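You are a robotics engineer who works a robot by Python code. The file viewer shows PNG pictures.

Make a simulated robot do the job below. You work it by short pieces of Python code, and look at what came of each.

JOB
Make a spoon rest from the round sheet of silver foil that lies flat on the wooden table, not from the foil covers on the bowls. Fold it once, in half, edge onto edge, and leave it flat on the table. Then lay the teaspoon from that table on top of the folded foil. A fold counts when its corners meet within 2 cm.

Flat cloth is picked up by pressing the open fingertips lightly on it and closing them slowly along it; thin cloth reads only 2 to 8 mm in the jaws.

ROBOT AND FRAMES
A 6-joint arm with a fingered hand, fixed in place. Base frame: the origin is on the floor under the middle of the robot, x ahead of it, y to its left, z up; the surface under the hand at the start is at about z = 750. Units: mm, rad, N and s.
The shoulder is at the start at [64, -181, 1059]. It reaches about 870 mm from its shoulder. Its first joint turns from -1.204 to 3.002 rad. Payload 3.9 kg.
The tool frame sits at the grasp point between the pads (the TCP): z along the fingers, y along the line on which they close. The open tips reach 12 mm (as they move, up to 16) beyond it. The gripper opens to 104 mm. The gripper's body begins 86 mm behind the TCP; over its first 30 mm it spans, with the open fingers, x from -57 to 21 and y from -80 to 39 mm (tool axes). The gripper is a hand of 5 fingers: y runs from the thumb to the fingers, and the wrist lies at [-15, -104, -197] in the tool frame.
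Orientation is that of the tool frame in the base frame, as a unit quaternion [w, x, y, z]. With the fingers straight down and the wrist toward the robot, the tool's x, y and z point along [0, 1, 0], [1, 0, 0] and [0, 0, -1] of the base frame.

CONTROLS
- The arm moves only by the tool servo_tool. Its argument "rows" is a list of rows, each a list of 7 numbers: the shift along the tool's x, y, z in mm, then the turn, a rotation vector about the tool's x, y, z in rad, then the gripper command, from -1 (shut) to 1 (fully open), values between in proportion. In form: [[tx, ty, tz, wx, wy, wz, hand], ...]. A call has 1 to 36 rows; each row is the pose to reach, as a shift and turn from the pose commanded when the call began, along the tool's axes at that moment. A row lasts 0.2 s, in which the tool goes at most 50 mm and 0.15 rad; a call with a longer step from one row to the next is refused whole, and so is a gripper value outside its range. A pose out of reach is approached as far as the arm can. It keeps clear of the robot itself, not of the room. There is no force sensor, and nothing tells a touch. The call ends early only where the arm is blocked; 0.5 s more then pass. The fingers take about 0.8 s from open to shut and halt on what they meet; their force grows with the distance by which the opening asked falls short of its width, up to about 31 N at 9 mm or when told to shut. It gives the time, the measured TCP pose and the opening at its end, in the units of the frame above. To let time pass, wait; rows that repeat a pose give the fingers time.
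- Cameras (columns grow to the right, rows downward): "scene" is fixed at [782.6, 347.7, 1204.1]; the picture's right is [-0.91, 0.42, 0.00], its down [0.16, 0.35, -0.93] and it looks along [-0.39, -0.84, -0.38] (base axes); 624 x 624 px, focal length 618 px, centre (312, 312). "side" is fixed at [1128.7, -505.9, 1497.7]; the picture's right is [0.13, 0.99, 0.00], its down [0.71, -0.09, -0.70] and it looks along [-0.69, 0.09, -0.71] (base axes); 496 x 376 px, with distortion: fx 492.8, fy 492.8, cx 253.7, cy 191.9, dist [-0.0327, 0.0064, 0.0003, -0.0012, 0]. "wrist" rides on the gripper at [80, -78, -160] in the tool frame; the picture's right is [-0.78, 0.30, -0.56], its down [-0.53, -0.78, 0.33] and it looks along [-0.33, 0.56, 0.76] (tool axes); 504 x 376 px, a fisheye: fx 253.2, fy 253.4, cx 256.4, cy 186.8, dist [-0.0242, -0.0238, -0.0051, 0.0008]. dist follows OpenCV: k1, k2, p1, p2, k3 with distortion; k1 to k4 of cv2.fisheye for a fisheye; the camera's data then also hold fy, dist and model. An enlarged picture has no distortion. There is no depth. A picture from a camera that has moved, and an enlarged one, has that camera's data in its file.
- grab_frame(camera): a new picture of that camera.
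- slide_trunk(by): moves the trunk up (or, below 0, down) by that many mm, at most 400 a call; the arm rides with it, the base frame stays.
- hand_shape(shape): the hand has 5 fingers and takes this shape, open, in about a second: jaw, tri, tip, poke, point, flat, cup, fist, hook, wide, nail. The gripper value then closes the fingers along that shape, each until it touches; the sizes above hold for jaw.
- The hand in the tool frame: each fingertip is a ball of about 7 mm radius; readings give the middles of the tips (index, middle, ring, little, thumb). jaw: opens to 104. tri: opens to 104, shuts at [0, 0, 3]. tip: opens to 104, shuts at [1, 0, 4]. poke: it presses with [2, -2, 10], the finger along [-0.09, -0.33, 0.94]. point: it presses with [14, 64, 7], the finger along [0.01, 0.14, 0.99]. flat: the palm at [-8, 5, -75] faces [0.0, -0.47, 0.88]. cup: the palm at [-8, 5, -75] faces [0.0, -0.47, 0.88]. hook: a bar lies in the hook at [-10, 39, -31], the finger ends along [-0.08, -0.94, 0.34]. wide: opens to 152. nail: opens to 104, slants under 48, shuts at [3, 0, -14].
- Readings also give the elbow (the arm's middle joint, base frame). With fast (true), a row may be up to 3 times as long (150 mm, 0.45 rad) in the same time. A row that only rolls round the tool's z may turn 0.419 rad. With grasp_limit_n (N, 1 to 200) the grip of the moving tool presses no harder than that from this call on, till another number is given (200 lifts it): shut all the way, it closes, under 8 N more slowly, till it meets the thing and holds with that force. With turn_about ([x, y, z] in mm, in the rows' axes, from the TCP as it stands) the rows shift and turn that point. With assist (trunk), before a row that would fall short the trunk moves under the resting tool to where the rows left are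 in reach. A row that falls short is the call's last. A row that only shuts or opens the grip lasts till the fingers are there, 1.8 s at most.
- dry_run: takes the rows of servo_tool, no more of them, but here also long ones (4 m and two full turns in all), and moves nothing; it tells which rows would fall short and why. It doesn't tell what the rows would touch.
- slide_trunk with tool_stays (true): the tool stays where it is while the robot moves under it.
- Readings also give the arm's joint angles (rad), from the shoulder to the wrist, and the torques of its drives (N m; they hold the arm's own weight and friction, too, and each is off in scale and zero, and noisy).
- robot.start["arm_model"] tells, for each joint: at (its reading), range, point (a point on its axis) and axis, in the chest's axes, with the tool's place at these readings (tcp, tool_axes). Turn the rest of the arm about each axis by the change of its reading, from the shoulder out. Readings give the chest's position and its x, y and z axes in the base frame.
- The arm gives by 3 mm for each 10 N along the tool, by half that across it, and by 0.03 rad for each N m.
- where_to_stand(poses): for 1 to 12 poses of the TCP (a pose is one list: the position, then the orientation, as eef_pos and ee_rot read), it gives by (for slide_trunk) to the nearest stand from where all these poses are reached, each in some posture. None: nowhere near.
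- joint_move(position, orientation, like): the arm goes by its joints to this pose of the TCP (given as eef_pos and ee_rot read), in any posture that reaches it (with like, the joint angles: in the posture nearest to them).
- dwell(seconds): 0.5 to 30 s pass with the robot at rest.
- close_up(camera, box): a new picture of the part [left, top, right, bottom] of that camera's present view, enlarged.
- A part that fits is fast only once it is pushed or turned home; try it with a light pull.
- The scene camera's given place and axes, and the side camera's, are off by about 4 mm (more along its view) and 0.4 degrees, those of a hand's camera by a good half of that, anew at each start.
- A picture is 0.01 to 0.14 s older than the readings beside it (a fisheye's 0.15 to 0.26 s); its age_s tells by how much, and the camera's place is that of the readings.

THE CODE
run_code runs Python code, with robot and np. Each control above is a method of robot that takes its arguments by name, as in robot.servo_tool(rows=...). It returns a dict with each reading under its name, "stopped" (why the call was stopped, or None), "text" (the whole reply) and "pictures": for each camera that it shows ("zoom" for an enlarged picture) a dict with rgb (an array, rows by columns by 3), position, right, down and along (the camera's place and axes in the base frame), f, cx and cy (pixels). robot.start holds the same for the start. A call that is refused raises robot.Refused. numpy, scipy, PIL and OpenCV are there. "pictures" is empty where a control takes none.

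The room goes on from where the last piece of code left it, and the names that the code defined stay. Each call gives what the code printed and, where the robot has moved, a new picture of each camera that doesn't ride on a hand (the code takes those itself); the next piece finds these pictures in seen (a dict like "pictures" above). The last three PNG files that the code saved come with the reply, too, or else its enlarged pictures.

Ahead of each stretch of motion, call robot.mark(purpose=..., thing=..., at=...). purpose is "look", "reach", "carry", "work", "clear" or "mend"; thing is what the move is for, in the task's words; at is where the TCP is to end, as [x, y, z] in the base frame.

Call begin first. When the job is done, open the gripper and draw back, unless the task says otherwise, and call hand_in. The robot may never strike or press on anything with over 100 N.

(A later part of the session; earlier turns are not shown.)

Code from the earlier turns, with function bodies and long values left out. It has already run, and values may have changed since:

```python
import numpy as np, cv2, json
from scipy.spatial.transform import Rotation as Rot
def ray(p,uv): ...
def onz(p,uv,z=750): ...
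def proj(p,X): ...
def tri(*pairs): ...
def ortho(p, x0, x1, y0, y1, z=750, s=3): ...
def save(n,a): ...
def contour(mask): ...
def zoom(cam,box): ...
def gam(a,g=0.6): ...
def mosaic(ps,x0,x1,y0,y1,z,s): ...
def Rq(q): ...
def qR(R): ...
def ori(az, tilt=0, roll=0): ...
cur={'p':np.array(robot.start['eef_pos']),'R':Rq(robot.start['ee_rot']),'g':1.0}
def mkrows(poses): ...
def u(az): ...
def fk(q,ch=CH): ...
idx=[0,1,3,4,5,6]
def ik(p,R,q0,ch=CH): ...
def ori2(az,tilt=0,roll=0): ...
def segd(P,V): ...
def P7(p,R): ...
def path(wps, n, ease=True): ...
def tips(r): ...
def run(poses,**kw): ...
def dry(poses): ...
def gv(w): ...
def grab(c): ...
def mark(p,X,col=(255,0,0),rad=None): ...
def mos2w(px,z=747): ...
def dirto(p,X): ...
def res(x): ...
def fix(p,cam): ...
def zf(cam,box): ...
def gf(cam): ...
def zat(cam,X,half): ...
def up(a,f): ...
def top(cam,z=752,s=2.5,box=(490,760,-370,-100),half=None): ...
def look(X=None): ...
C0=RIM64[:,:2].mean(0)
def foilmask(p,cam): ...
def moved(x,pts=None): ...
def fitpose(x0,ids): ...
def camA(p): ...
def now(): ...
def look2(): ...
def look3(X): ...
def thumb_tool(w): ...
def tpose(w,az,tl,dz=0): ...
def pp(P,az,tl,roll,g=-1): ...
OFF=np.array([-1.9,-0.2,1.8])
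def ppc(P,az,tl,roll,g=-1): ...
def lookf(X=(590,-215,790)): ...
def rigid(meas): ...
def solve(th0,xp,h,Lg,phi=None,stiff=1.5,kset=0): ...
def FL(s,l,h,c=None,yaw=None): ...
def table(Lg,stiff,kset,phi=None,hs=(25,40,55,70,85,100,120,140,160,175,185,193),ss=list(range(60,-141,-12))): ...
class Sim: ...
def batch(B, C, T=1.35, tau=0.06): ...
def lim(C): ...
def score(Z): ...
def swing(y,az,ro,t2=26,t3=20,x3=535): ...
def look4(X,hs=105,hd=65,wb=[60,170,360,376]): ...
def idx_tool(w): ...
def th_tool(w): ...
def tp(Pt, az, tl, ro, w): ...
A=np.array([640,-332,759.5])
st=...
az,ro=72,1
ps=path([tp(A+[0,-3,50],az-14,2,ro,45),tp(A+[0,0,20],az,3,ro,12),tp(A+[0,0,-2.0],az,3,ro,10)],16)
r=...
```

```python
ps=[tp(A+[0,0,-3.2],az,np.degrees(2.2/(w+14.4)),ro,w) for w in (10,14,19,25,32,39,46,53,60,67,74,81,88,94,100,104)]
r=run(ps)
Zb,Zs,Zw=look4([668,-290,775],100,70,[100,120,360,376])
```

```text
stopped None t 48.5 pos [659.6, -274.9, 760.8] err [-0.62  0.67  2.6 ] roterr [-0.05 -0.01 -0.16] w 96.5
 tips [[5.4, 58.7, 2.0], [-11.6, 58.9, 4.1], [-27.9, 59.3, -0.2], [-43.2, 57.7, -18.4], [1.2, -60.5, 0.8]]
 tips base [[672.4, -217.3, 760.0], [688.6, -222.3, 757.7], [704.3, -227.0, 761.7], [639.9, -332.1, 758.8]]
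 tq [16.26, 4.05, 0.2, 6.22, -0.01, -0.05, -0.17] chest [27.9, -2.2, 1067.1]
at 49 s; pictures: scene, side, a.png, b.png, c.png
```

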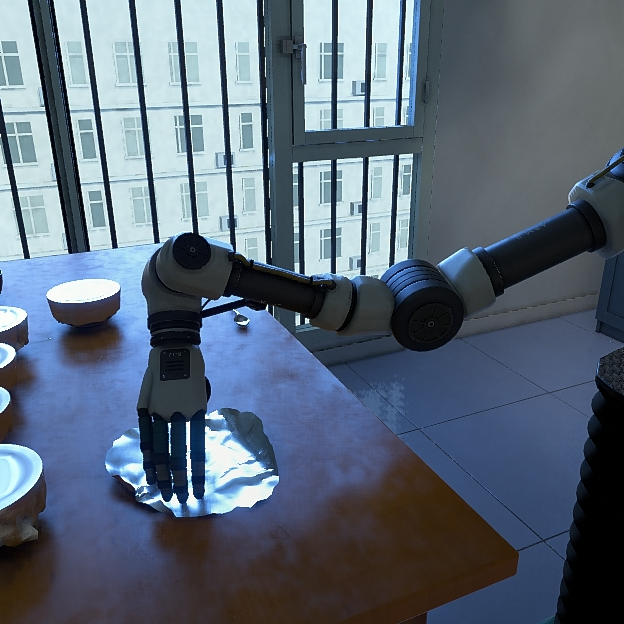

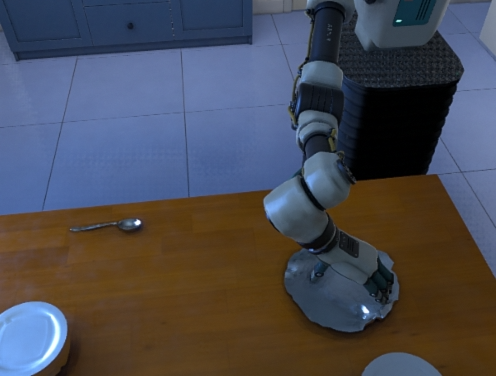

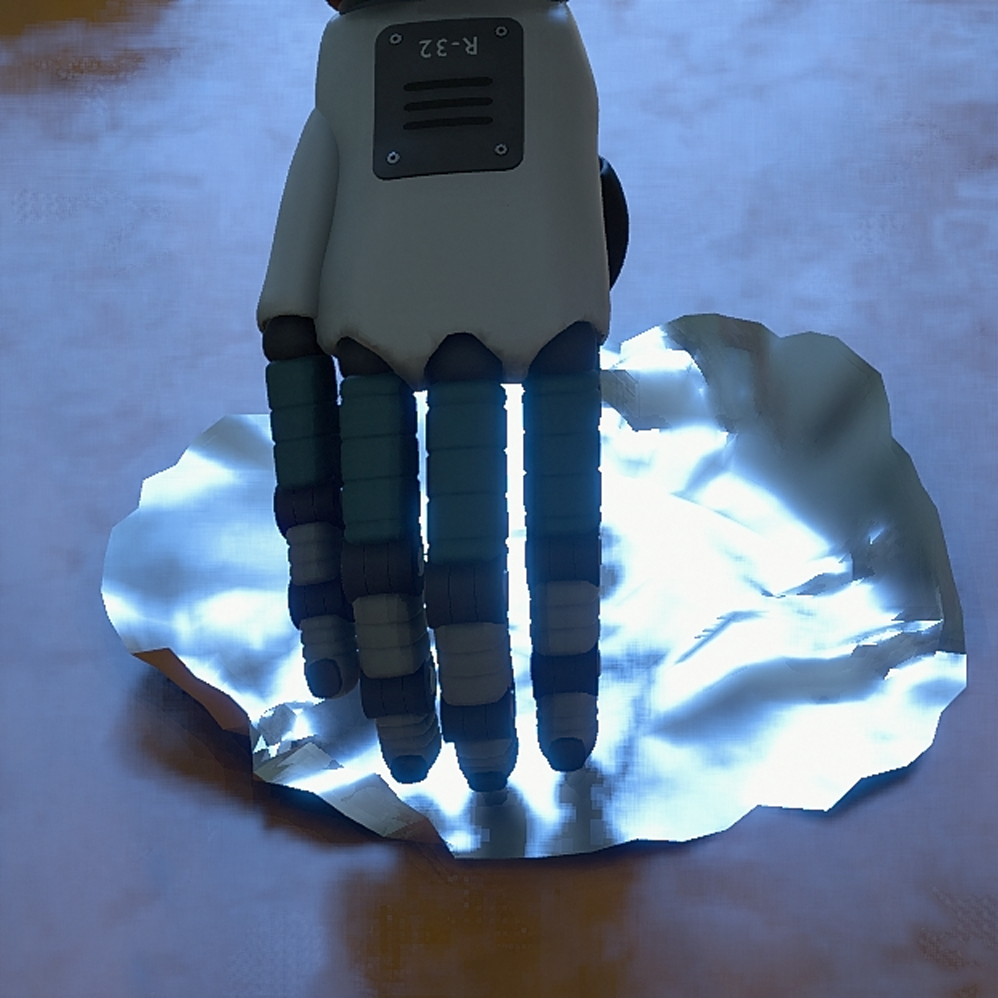

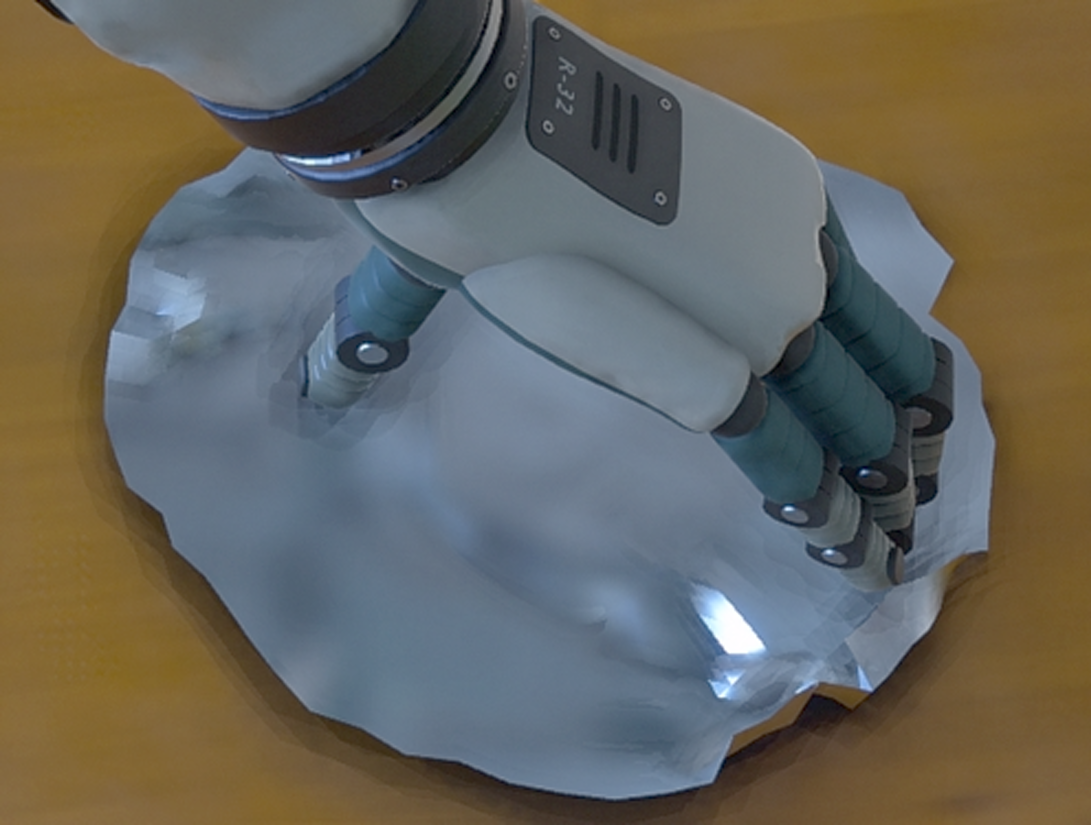

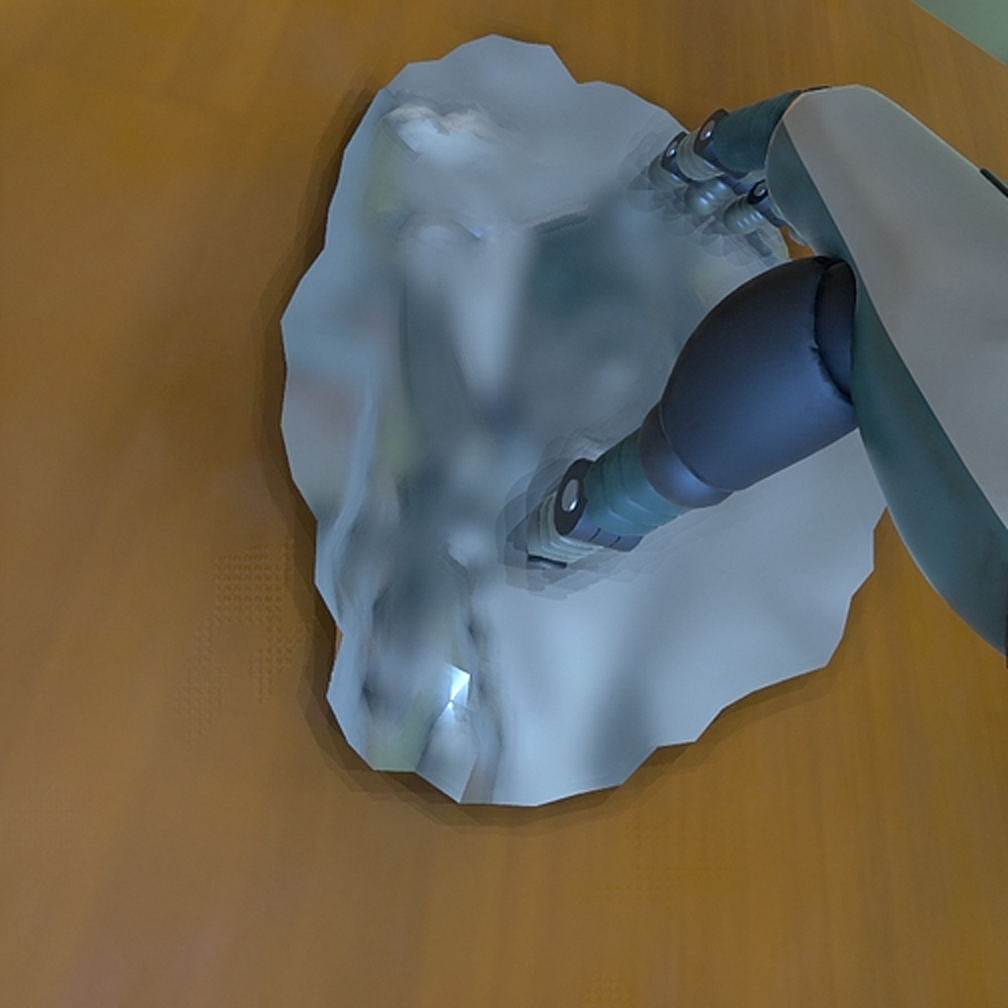

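```python
pts={19:((757,805),(931,314)),20:((826,811),(953,261)),22:((910,766),(903,194)),12:((455,858),(988,551)),6:((253,775),(854,709)),1:((134,654),(714,783)),2:((167,648),(731,735)),59:((141,482),(407,754)),56:((223,416),(236,633)),61:((112,530),(516,786))}
me={}
for k,(a,b) in pts.items():
    X,e=tri((Zb,np.array(a)/1.6),(Zs,np.array(b)/2.2));print(k,X.round(0),np.round(e,1),'wrist px',(proj(Zw,X)[0]*2).round(0));me[k]=X
for k,(a,b) in {25:((967,685),(409,63)),33:((892,437),(324,247)),35:((882,376),(281,322)),37:((840,340),(281,425)),39:((784,340),(316,522)),42:((712,314),(327,698))}.items():
    X,e=tri((Zb,np.array(a)/1.6),(Zw,np.array(b)/2));print(k,X.round(0),np.round(e,1));me[k]=X
for k,(a,b) in {50:((622,785),(128,487)),51:((657,746),(163,513)),52:((695,742),(171,545)),56:((827,666),(310,712))}.items():
    X,e=tri((Zw,np.array(a)/2),(Zs,np.array(b)/2.2));print(k,X.round(0),np.round(e,1));me[k]=X
FP=rigid({k:me[k] for k in (19,20,22,50,51,52)});RP=moved(FP);print(RP[[1,3,5,19,35,51,59,61]])
```

```text
19 [ 638. -186.  752.] [0.2 0.2] wrist px [583.  81.]
20 [ 625. -176.  753.] [0.1 0.1] wrist px [555.  45.]
22 [ 604. -182.  753.] [0.5 0.5] wrist px [497.  32.]
12 [ 703. -195.  753.] [0.2 0.2] wrist px [723. 156.]
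6 [ 738. -238.  755.] [0.4 0.4] wrist px [797. 271.]
1 [ 757. -277.  767.] [0.5 0.5] wrist px [865. 371.]
2 [ 750. -271.  771.] [0.2 0.2] wrist px [858. 351.]
59 [ 746. -340.  772.] [0.3 0.3] wrist px [879. 567.]
56 [ 717. -369.  771.] [5.2 5.2] wrist px [822. 691.]
61 [ 756. -320.  774.] [0.5 0.5] wrist px [893. 497.]
25 [ 580. -206.  751.] [0.3 0.3]
33 [ 571. -278.  774.] [0.7 0.7]
35 [ 566. -296.  780.] [0.4 0.4]
37 [ 571. -315.  781.] [0.3 0.3]
39 [ 582. -331.  775.] [0.2 0.2]
42 [ 592. -360.  770.] [1. 1.]
50 [ 663. -384.  757.] [0.5 0.5]
51 [ 672. -378.  758.] [0.5 0.5]
52 [ 682. -378.  761.] [0.3 0.3]
56 [ 728. -361.  765.] [4.4 4.4]
pose [ 32.27 -43.62  10.47] centre [ 656.03 -281.24] 0.9439268011832667
[[ 761.21 -282.13  753.54]
 [ 755.85 -261.86  753.87]
 [ 748.56 -242.71  753.16]
 [ 637.71 -185.28  751.8 ]
 [ 556.79 -297.47  752.26]
 [ 672.24 -378.8   753.85]
 [ 747.06 -344.59  751.32]
 [ 758.36 -325.65  752.29]]
at 49 s; pictures: none, as the robot has not moved
```

```python
p0=cur['p'].copy()
ps=path([(p0+[0,0,16],ori(70,1,1),1.0),([668,-274,797],ori(48,1,0),1.0),([682,-273,802],ori(13,0,0),1.0)],13)
if dry(ps):
    robot.mark(purpose='reach',thing='middle and far edge of the round foil sheet',at=[718,-266,761])
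    r=run(ps)
    r=robot.hand_shape(shape='wide');print(r['fingertips'],r['eef_pos'],r['grip_width'])
Zb,Zs,Zw=look4([680,-280,790],125,70,[100,120,360,376])
```

```text
every row is in reach
stopped None t 51.6 pos [681.3, -272.6, 804.8] err [-0.7  0.4  2.8] roterr [-0.13  0.39 -0.07] w 94.5
 tips [[5.4, 58.7, 2.0], [-11.1, 59.7, 4.0], [-27.9, 59.3, -0.2], [-43.2, 57.7, -18.4], [1.4, -59.4, 1.5]]
 tips base [[737.3, -254.0, 803.0], [742.0, -269.9, 800.9], [745.4, -286.4, 804.9], [623.1, -284.7, 803.2]]
 tq [17.2, 3.15, 0.15, 6.71, -0.64, 0.72, -0.19] chest [28.6, -2.6, 1065.3]
[[5.2, 82.5, -13.6], [-10.5, 82.5, -12.5], [-27.2, 79.0, -12.5], [-44.9, 73.0, -32.8], [1.0, -82.9, -13.8]] [681.3, -272.6, 804.8] 150.6
at 53 s; pictures: scene, side, a.png, b.png, c.png
```

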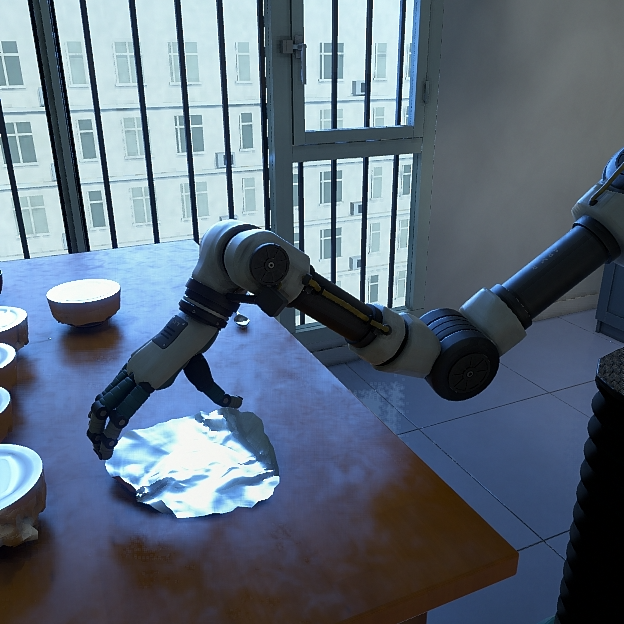

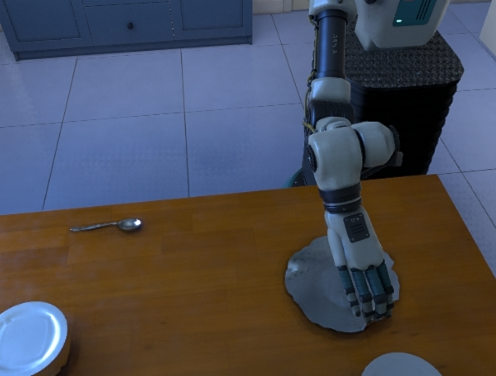

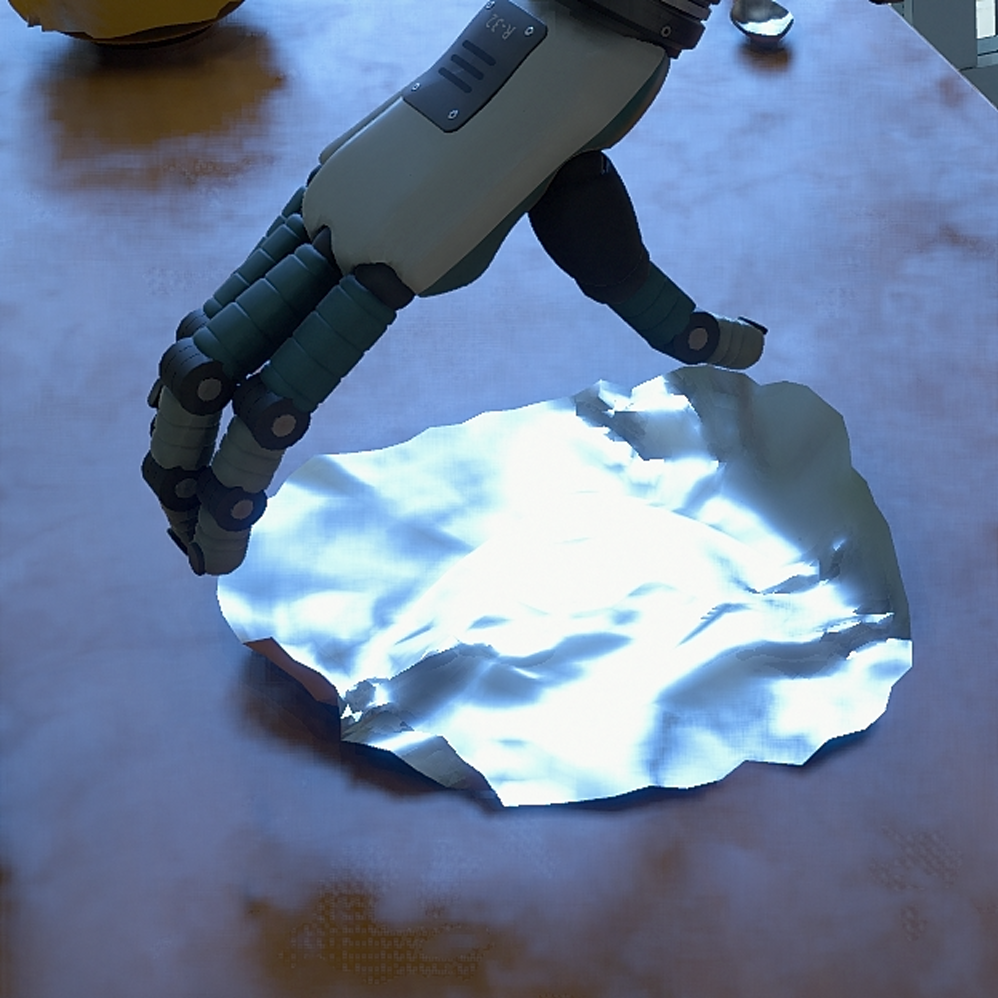

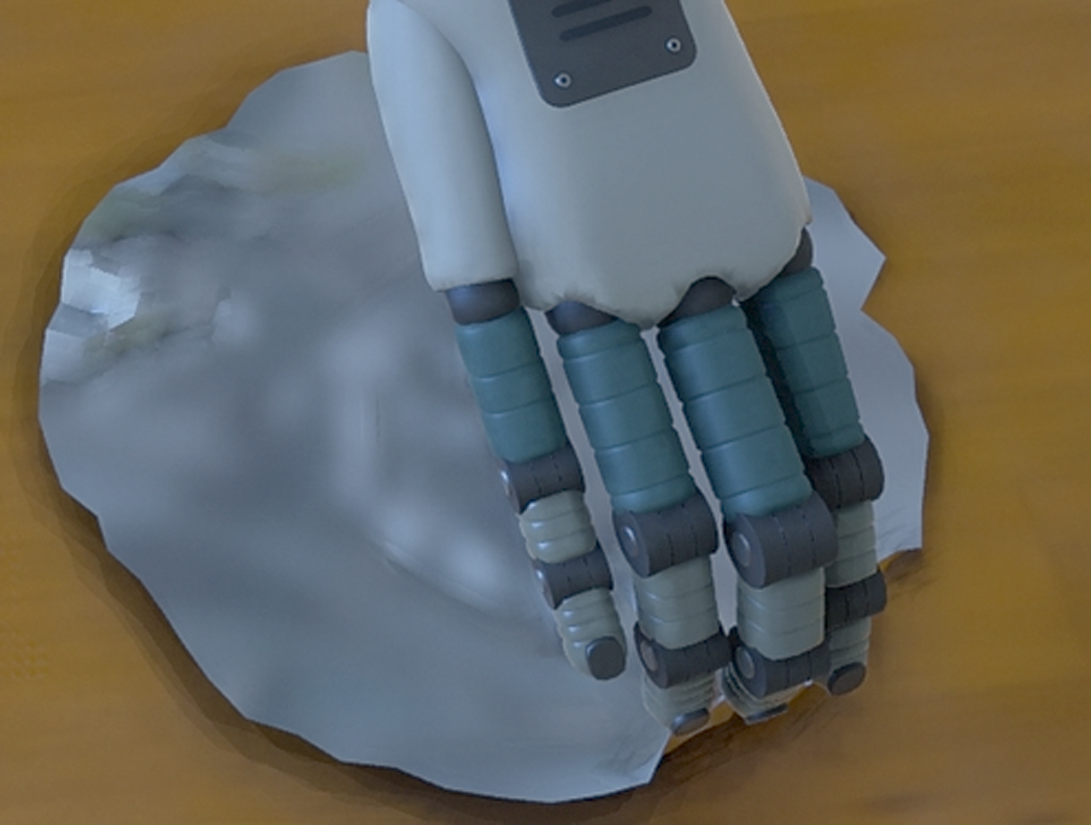

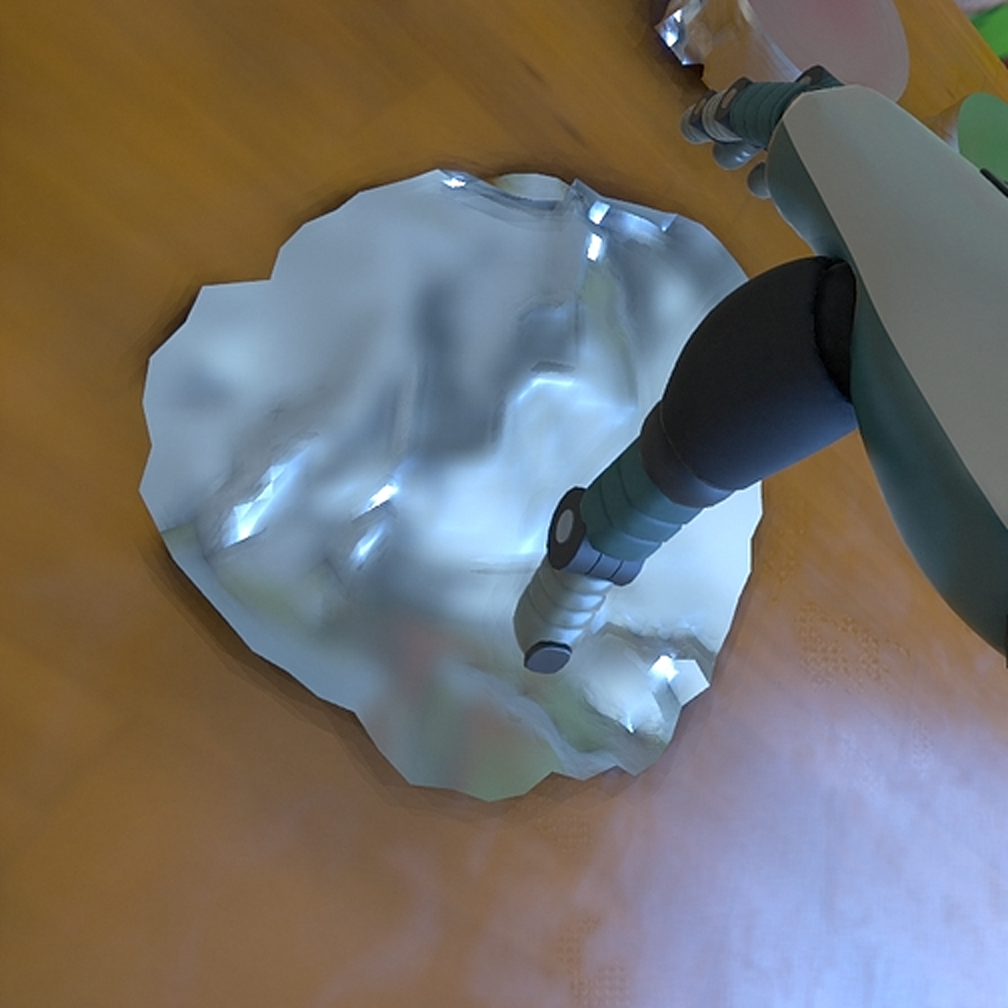

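```python
def gw(w): return float(np.clip(w/76.-1,-1,1))
FP=fitpose(FP,list(range(14,26))+list(range(48,53)))
CC=C0+FP[:2];YAW=FP[2];print(CC,YAW)
OFF=np.array([-1.2,0.4,2.2])
AZ=YAW+5.5
Tt=np.r_[CC+4*u(YAW),779]
R=ori(AZ,0,0)
ps=path([(Tt+[0,0,12]-OFF-R.apply([12,-66,0])*[1,1,0]+R.apply([12,-10,0]),R,gw(118)),(Tt-OFF-R.apply([0,-59,2.6]),R,gw(104))],8)
if dry(ps): r=run(ps)
Zb,Zs,Zw=look4([690,-280,790],115,70,[100,120,360,376])
```

```text
[ 31.03 -43.97   9.48] 2.7176769990227156
[ 654.78 -281.59] 9.480628739845667
every row is in reach
stopped None t 54.7 pos [714.9, -267.3, 779.7] err [-2.02 -1.22  0.3 ] roterr [0.07 0.09 0.12] w 95.1
 tips [[6.0, 56.1, 3.3], [-11.1, 59.0, 2.5], [-27.1, 59.3, 0.1], [-42.7, 57.5, -18.8], [-0.1, -53.9, 3.0]]
 tips base [[767.6, -247.1, 776.3], [774.8, -262.9, 777.1], [779.2, -278.3, 779.5], [662.8, -281.2, 776.8]]
 tq [17.21, 3.64, 0.33, 7.97, -0.61, 0.69, -0.17] chest [28.8, -2.7, 1065.3]
at 55 s; pictures: scene, side, a.png, b.png, c.png
```

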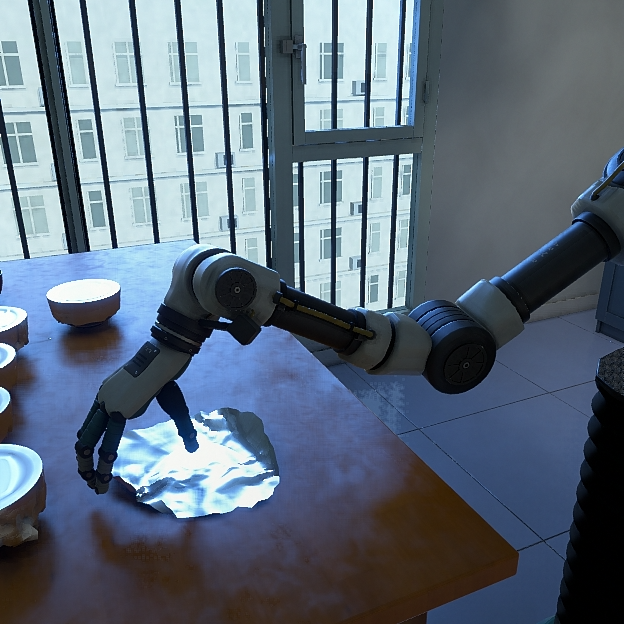

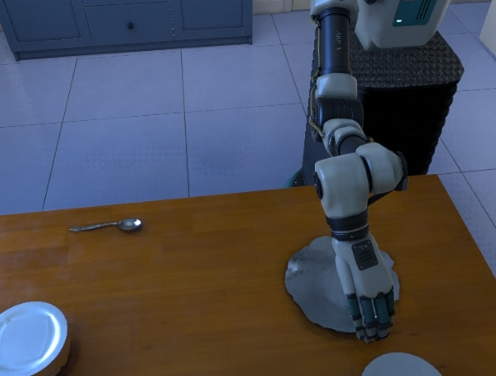

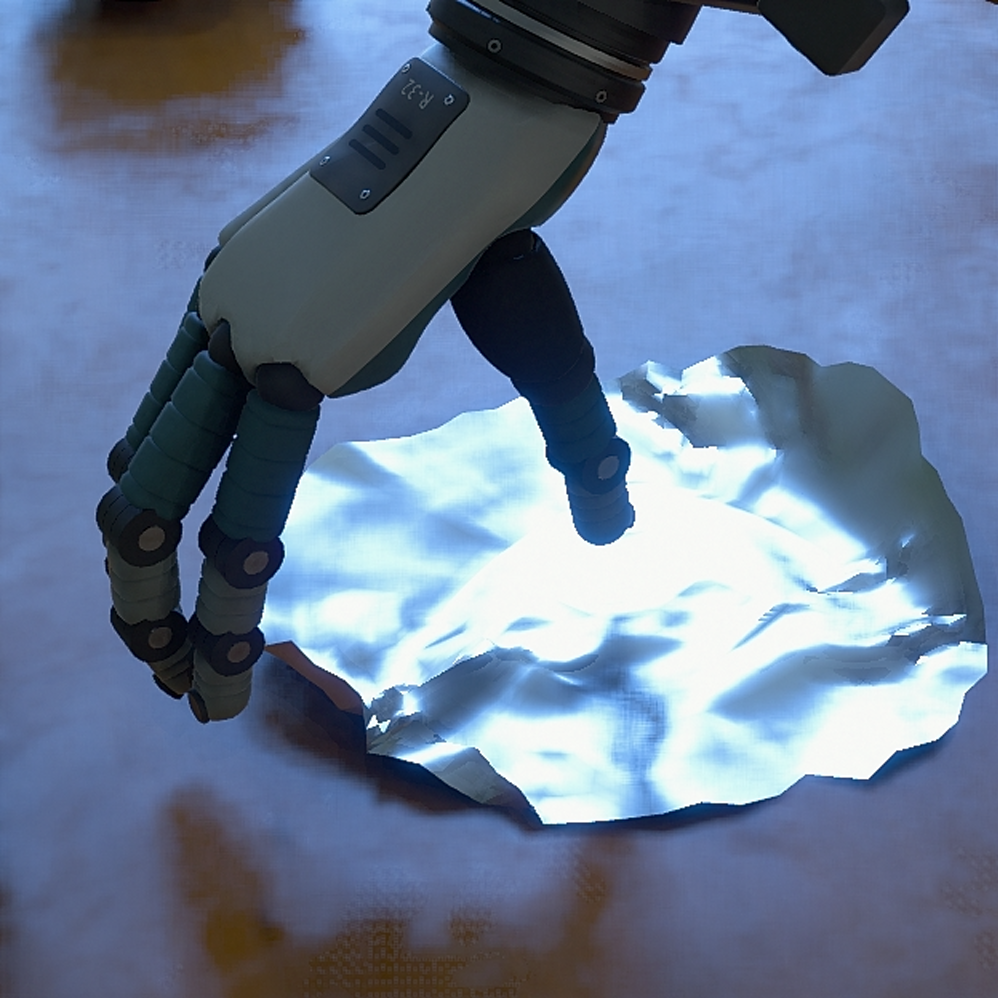

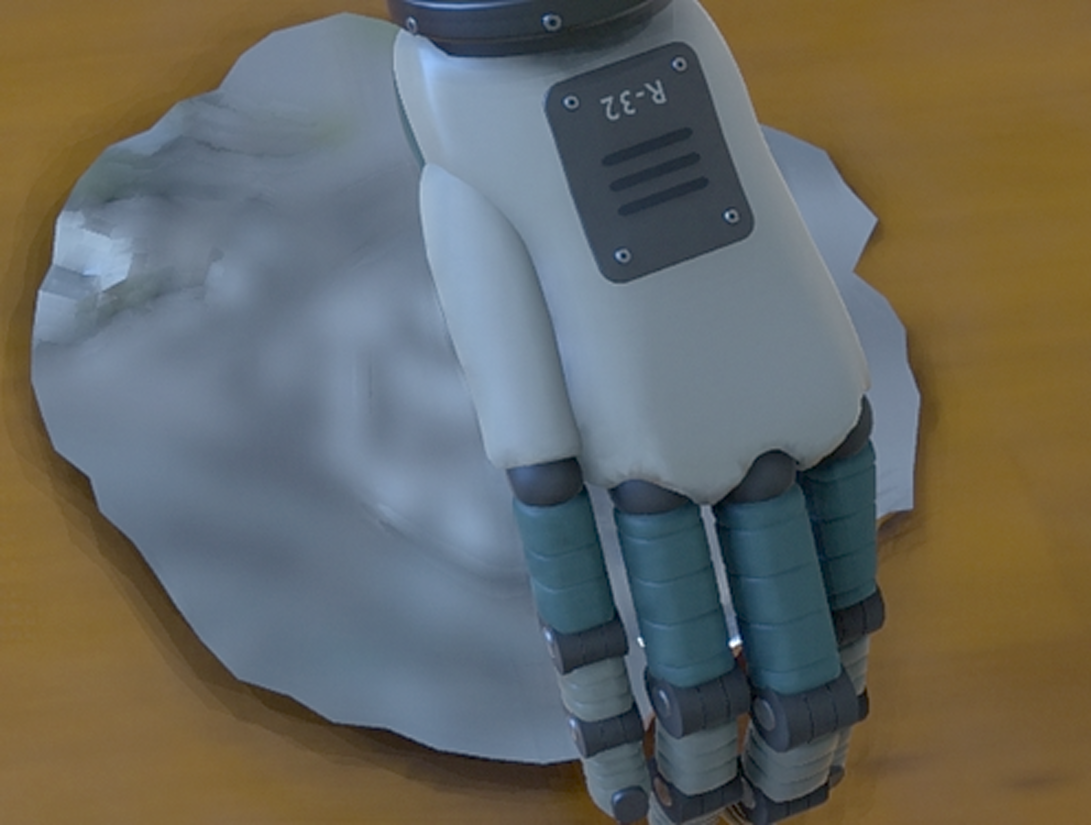

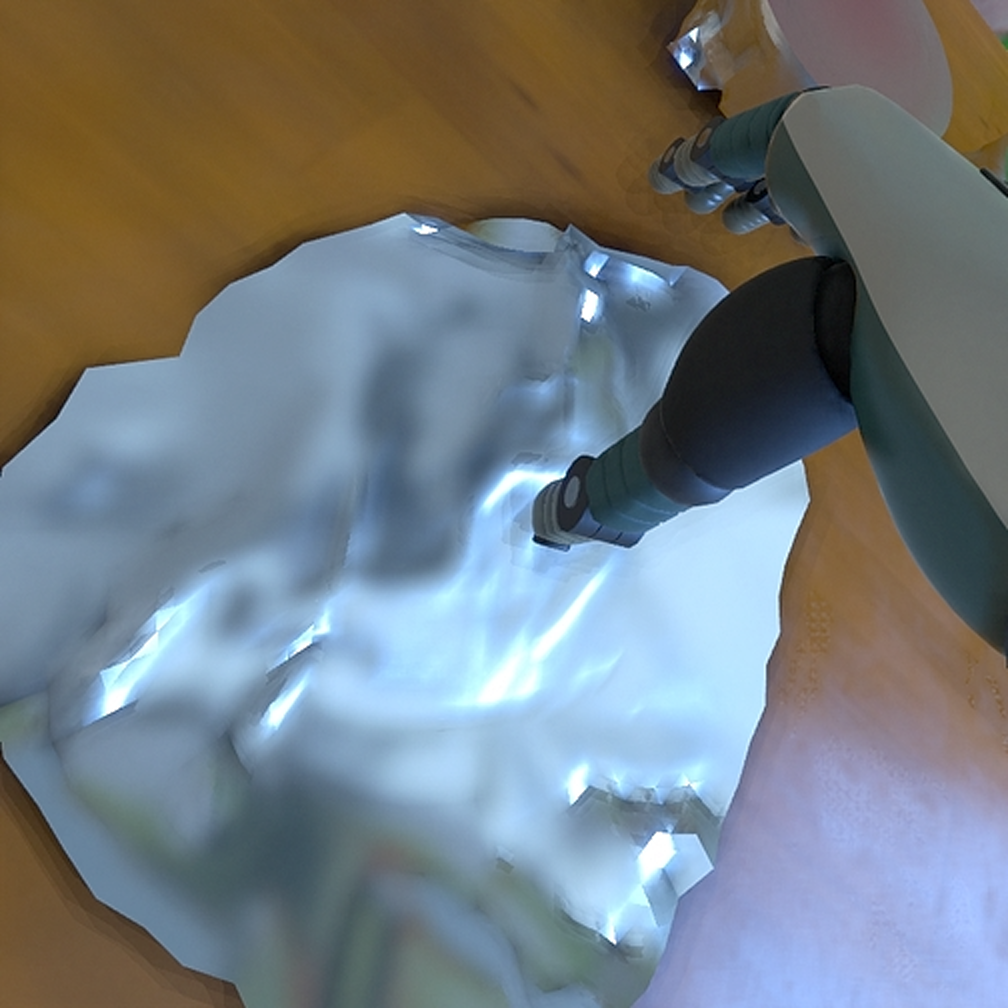

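```python
me={}
for k,(a,b) in {19:((806,775),(854,272)),20:((869,779),(879,218)),22:((947,735),(825,148))}.items():
    X,e=tri((Zb,np.array(a)/1.6),(Zs,np.array(b)/2.2));print(k,X.round(1),np.round(e,1));me[k]=X
for k,b in {50:(58,452),51:(94,477),52:(100,506)}.items(): me[k]=onz(Zs,np.array(b)/2.2,758.5)[0];print(k,me[k])
FP=rigid(me);CC=C0+FP[:2];YAW=FP[2]
print('thumb',onz(Zb,np.array([602,513])/1.6,776.8),'index',onz(Zb,np.array([224,694])/1.6,776.3))
d=ray(Zb,np.array([602,513])/1.6)[0];t=(-281.7-Zb['position'][1])/d[1];print(Zb['position']+t*d)
```

```text
19 [ 637.2 -185.   751.4] [0.1 0.1]
20 [ 623.9 -174.7  753.1] [0.2 0.2]
22 [ 601.1 -181.   753.6] [1.2 1.2]
50 [ 665.7  -382.55  758.5 ]
51 [ 673.22 -375.71  758.5 ]
52 [ 680.79 -375.8   758.5 ]
pose [ 32.12 -42.06  11.33] centre [ 655.87 -279.68] 3.063167505177944
thumb [[ 662.81 -283.25  776.8 ]] index [[ 768.58 -246.66  776.3 ]]
[ 663.11 -281.7   777.85]
at 55 s; pictures: none, as the robot has not moved
```

```python
CC=np.array([655.8,-280.5]);YAW=10.7;OFF=np.array([-1.6,-0.3,1.6])
def th_w(w): return np.array([0,-np.interp(w,[0,92,104,152],[7.2,53.2,55,82.9]),np.interp(w,[0,104,152],[2.6,2.8,-13.8])])
def tw(Pt,tl,w,ro=0,daz=0):
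    # thumb tip at Pt; the tilt is about the crease line
    R=Rot.from_rotvec(np.r_[-u(YAW+90),0]*np.radians(tl))*ori(AZ+daz,0,ro)
    return (np.array(Pt,float)-OFF-R.apply(th_w(w)),R,gw(w))
print(tw([0,0,0],30,90)[1].apply([0,0,1]))
AN=np.r_[CC+4*u(YAW),756.2]
ps=path([tw(AN+[0,0,8],1,104),tw(AN,1.3,104)],6)+[tw(AN,1.3,w) for w in (99,94,89,85)]
if dry(ps+[tw(AN,t,80) for t in (10,30,50)]): r=run(ps)
Zb,Zs,Zw=look4([690,-280,790],115,70,[100,120,360,376])
```

```text
[ 0.49  0.09 -0.87]
every row is in reach
stopped None t 58.2 pos [707.0, -266.1, 762.0] err [-2.27  0.52  3.51] roterr [0.4  0.06 0.12] w 88.1
 tips [[6.4, 51.5, 5.2], [-11.4, 47.9, 4.6], [-28.0, 47.5, 0.2], [-42.8, 48.7, -14.4], [-0.2, -48.5, 3.1]]
 tips base [[755.2, -246.7, 757.6], [756.3, -264.8, 758.2], [760.1, -281.0, 762.6], [660.2, -278.7, 758.1]]
 tq [15.59, 3.15, 0.47, 5.95, -0.38, 0.62, -0.22] chest [28.1, -2.6, 1065.3]
at 58 s; pictures: scene, side, a.png, b.png, c.png
```

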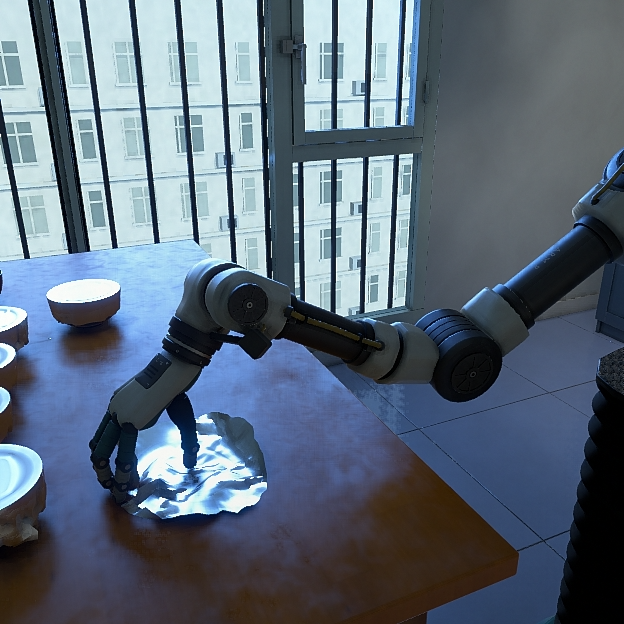

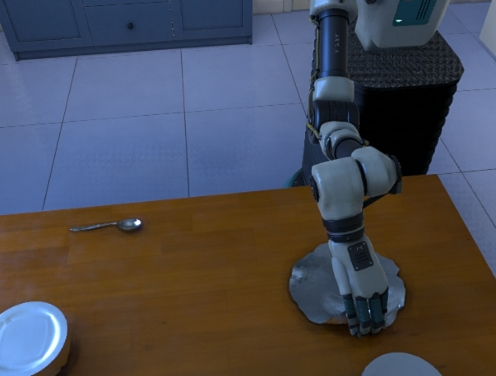

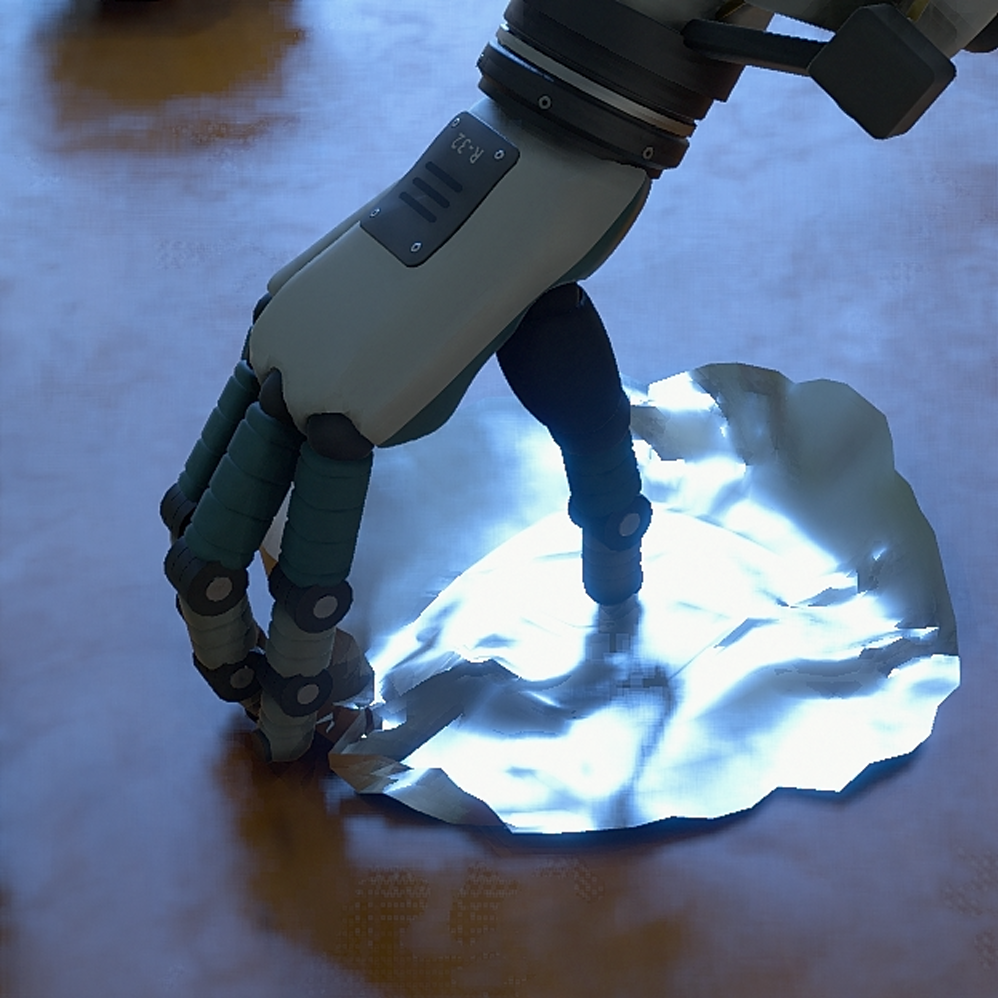

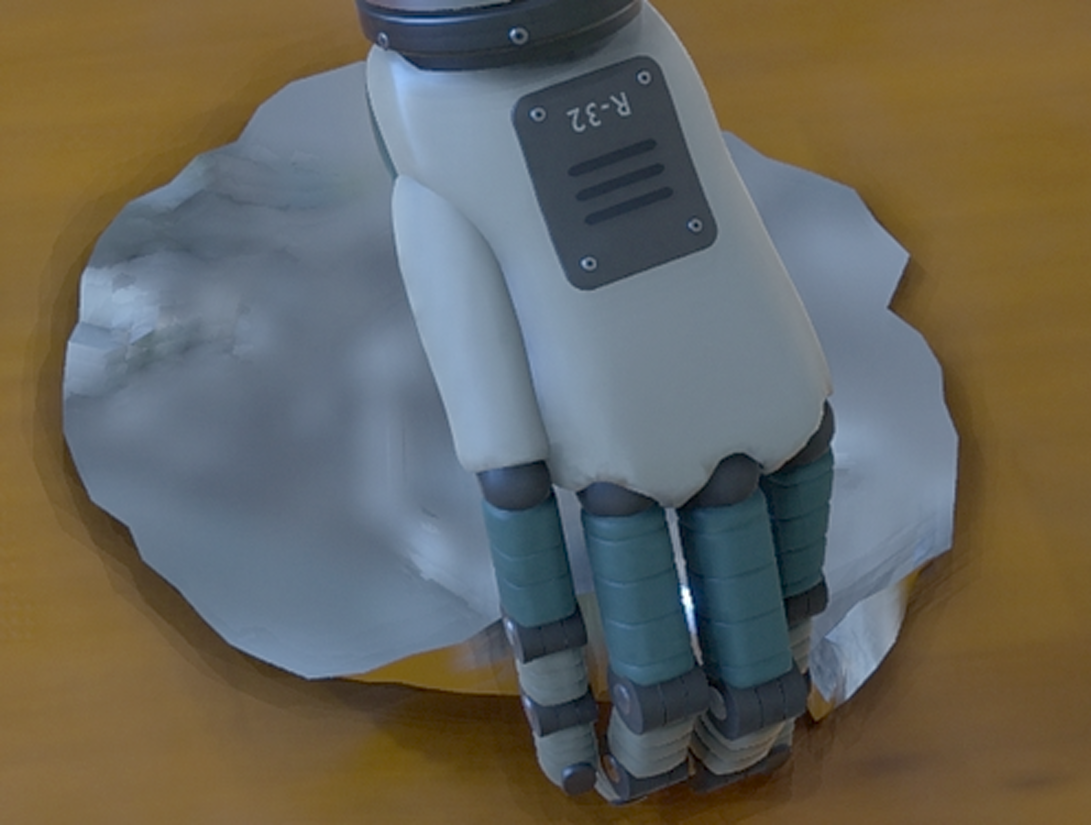

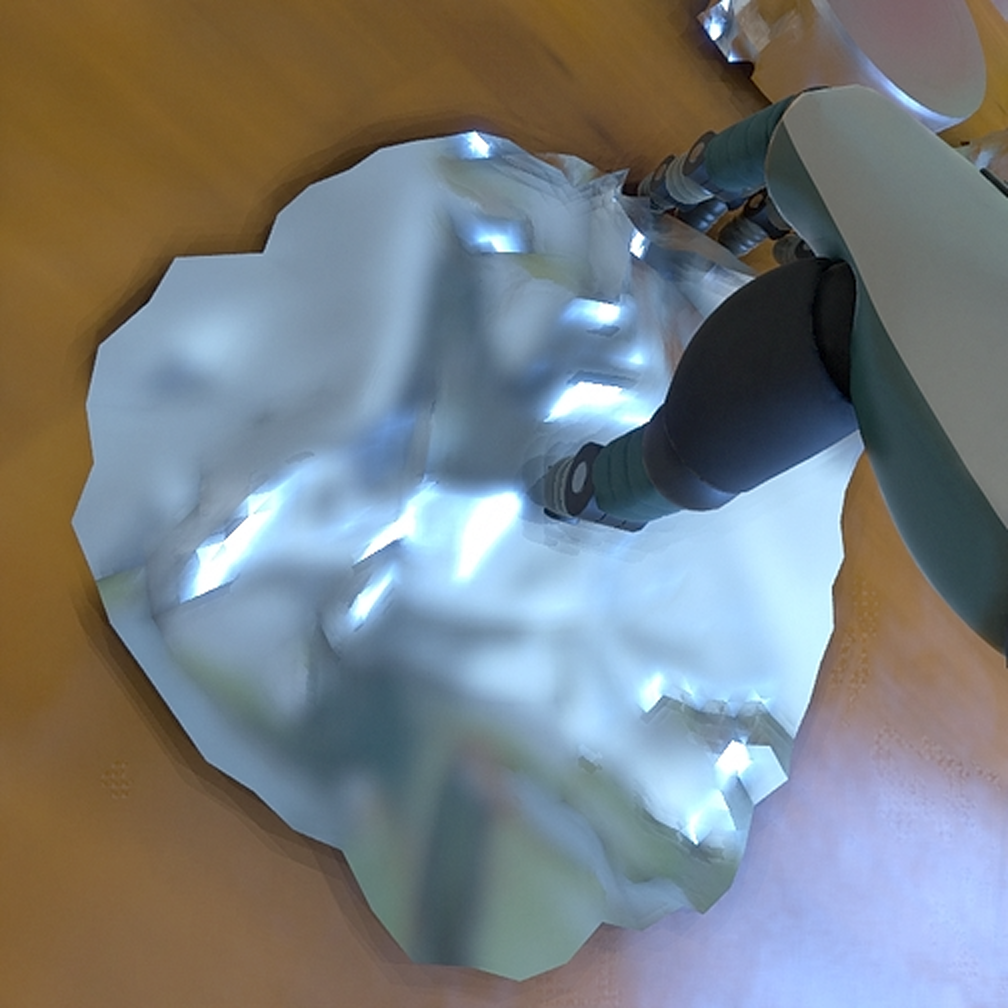

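```python
me={}
for k,(a,b) in {19:((779,788),(888,306)),20:((840,793),(910,256)),22:((926,747),(854,189))}.items():
    X,e=tri((Zb,np.array(a)/1.6),(Zs,np.array(b)/2.2));print(k,X.round(1),np.round(e,1));me[k]=X
for k,b in {50:(91,499),51:(129,527),52:(142,556)}.items(): me[k]=onz(Zs,np.array(b)/2.2,758.5)[0];print(k,me[k])
FP=rigid(me);c=C0+FP[:2];print('thumb s,l',(tips(r)[4,:2]-c)@u(FP[2]),(tips(r)[4,:2]-c)@u(FP[2]+90))
Zp=zat('scene',[735,-280,775],45);save('a.png',up(gam(Zp['rgb'],0.6),1.6))
Zq=zf('wrist',[230,120,330,220]);save('c.png',up(gam(Zq['rgb']),2))
```

```text
19 [ 646.7 -180.7  752.6] [1.6 1.6]
20 [ 634.  -171.2  753.6] [1.8 1.8]
22 [ 610.3 -177.5  753. ] [3.9 3.9]
50 [ 678.75 -377.45  758.5 ]
51 [ 686.94 -370.42  758.5 ]
52 [ 694.56 -369.    758.5 ]
pose [ 43.72 -37.29  12.51] centre [ 667.48 -274.91] 2.8852692105987217
thumb s,l -7.906017120629844 -2.1532101448742536
at 59 s; pictures: a.png, c.png
```

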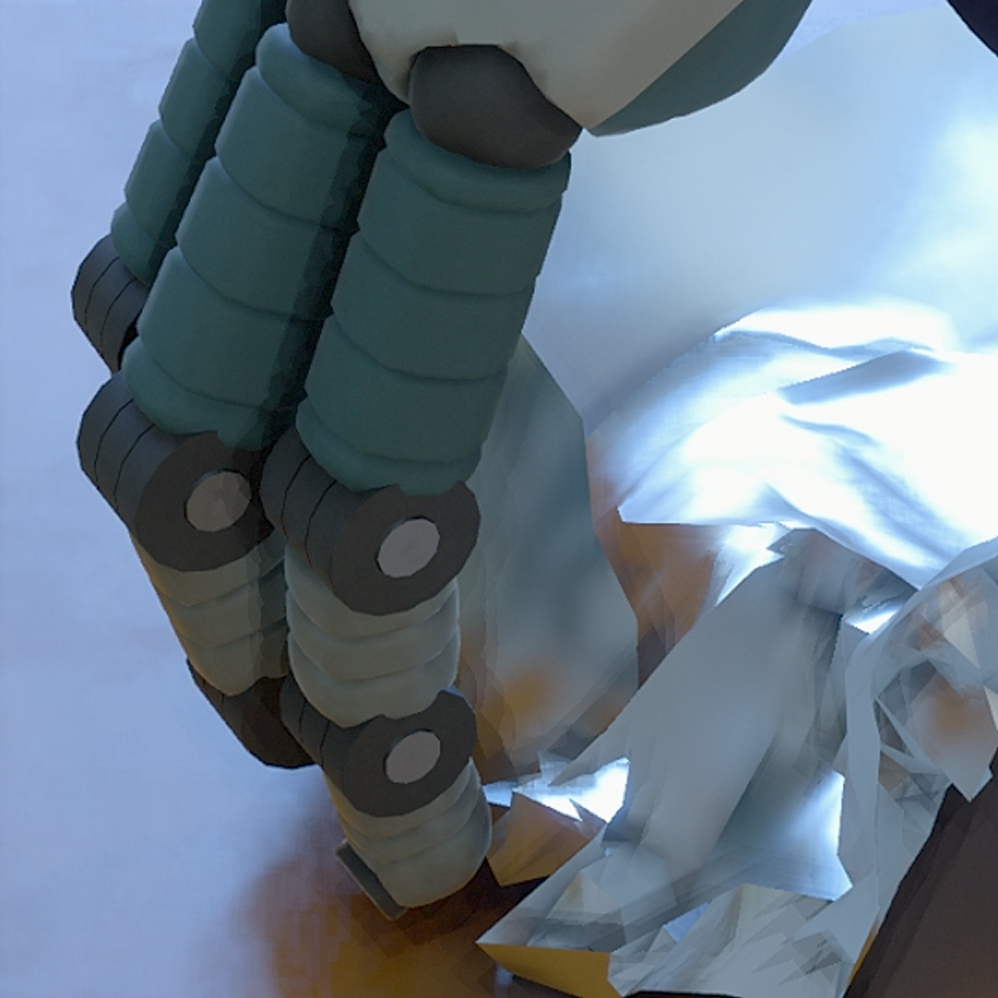

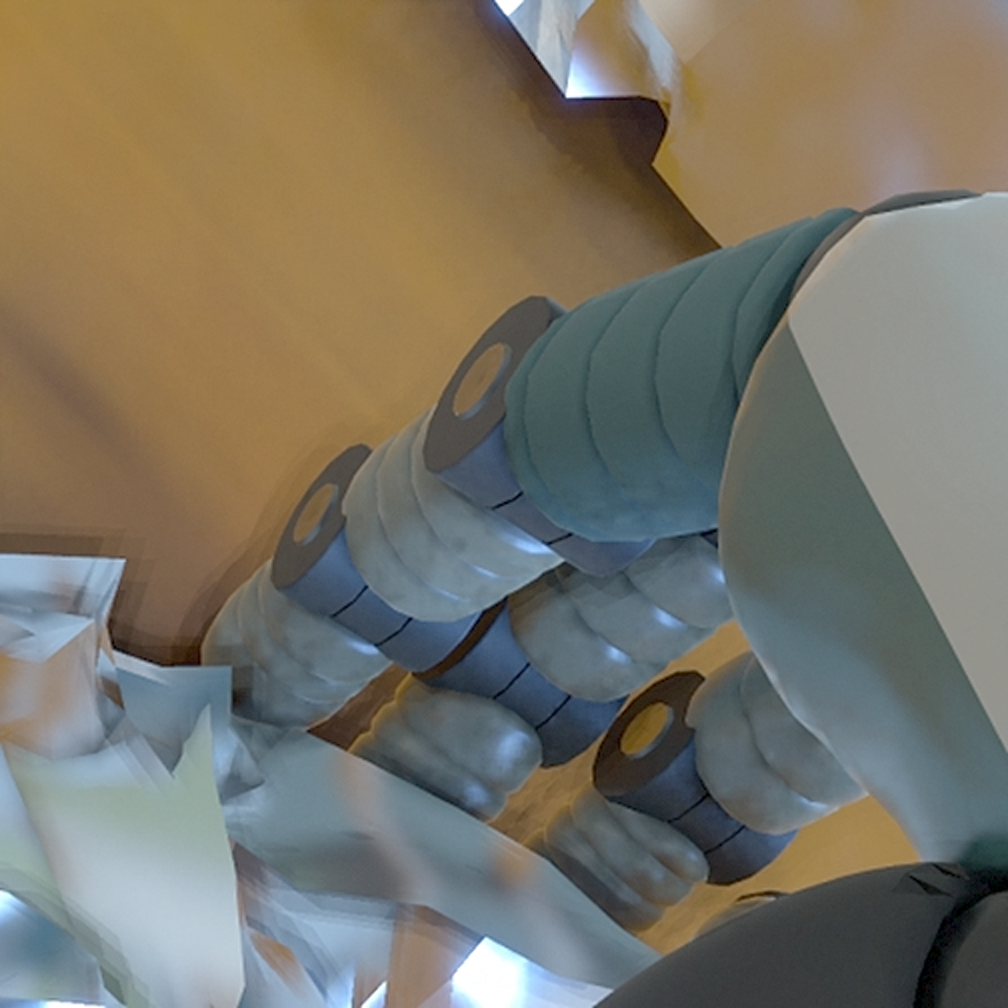

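```python
Zb,Zs,Zw=look4([675,-280,780],105,70,[100,120,360,376])
Zb2=zat('scene',[675,-280,780],105);print((np.abs(Zb['rgb'].astype(int)-Zb2['rgb']).max(2)>50).sum())
```

```text
0
at 59 s; pictures: a.png, b.png, c.png
```

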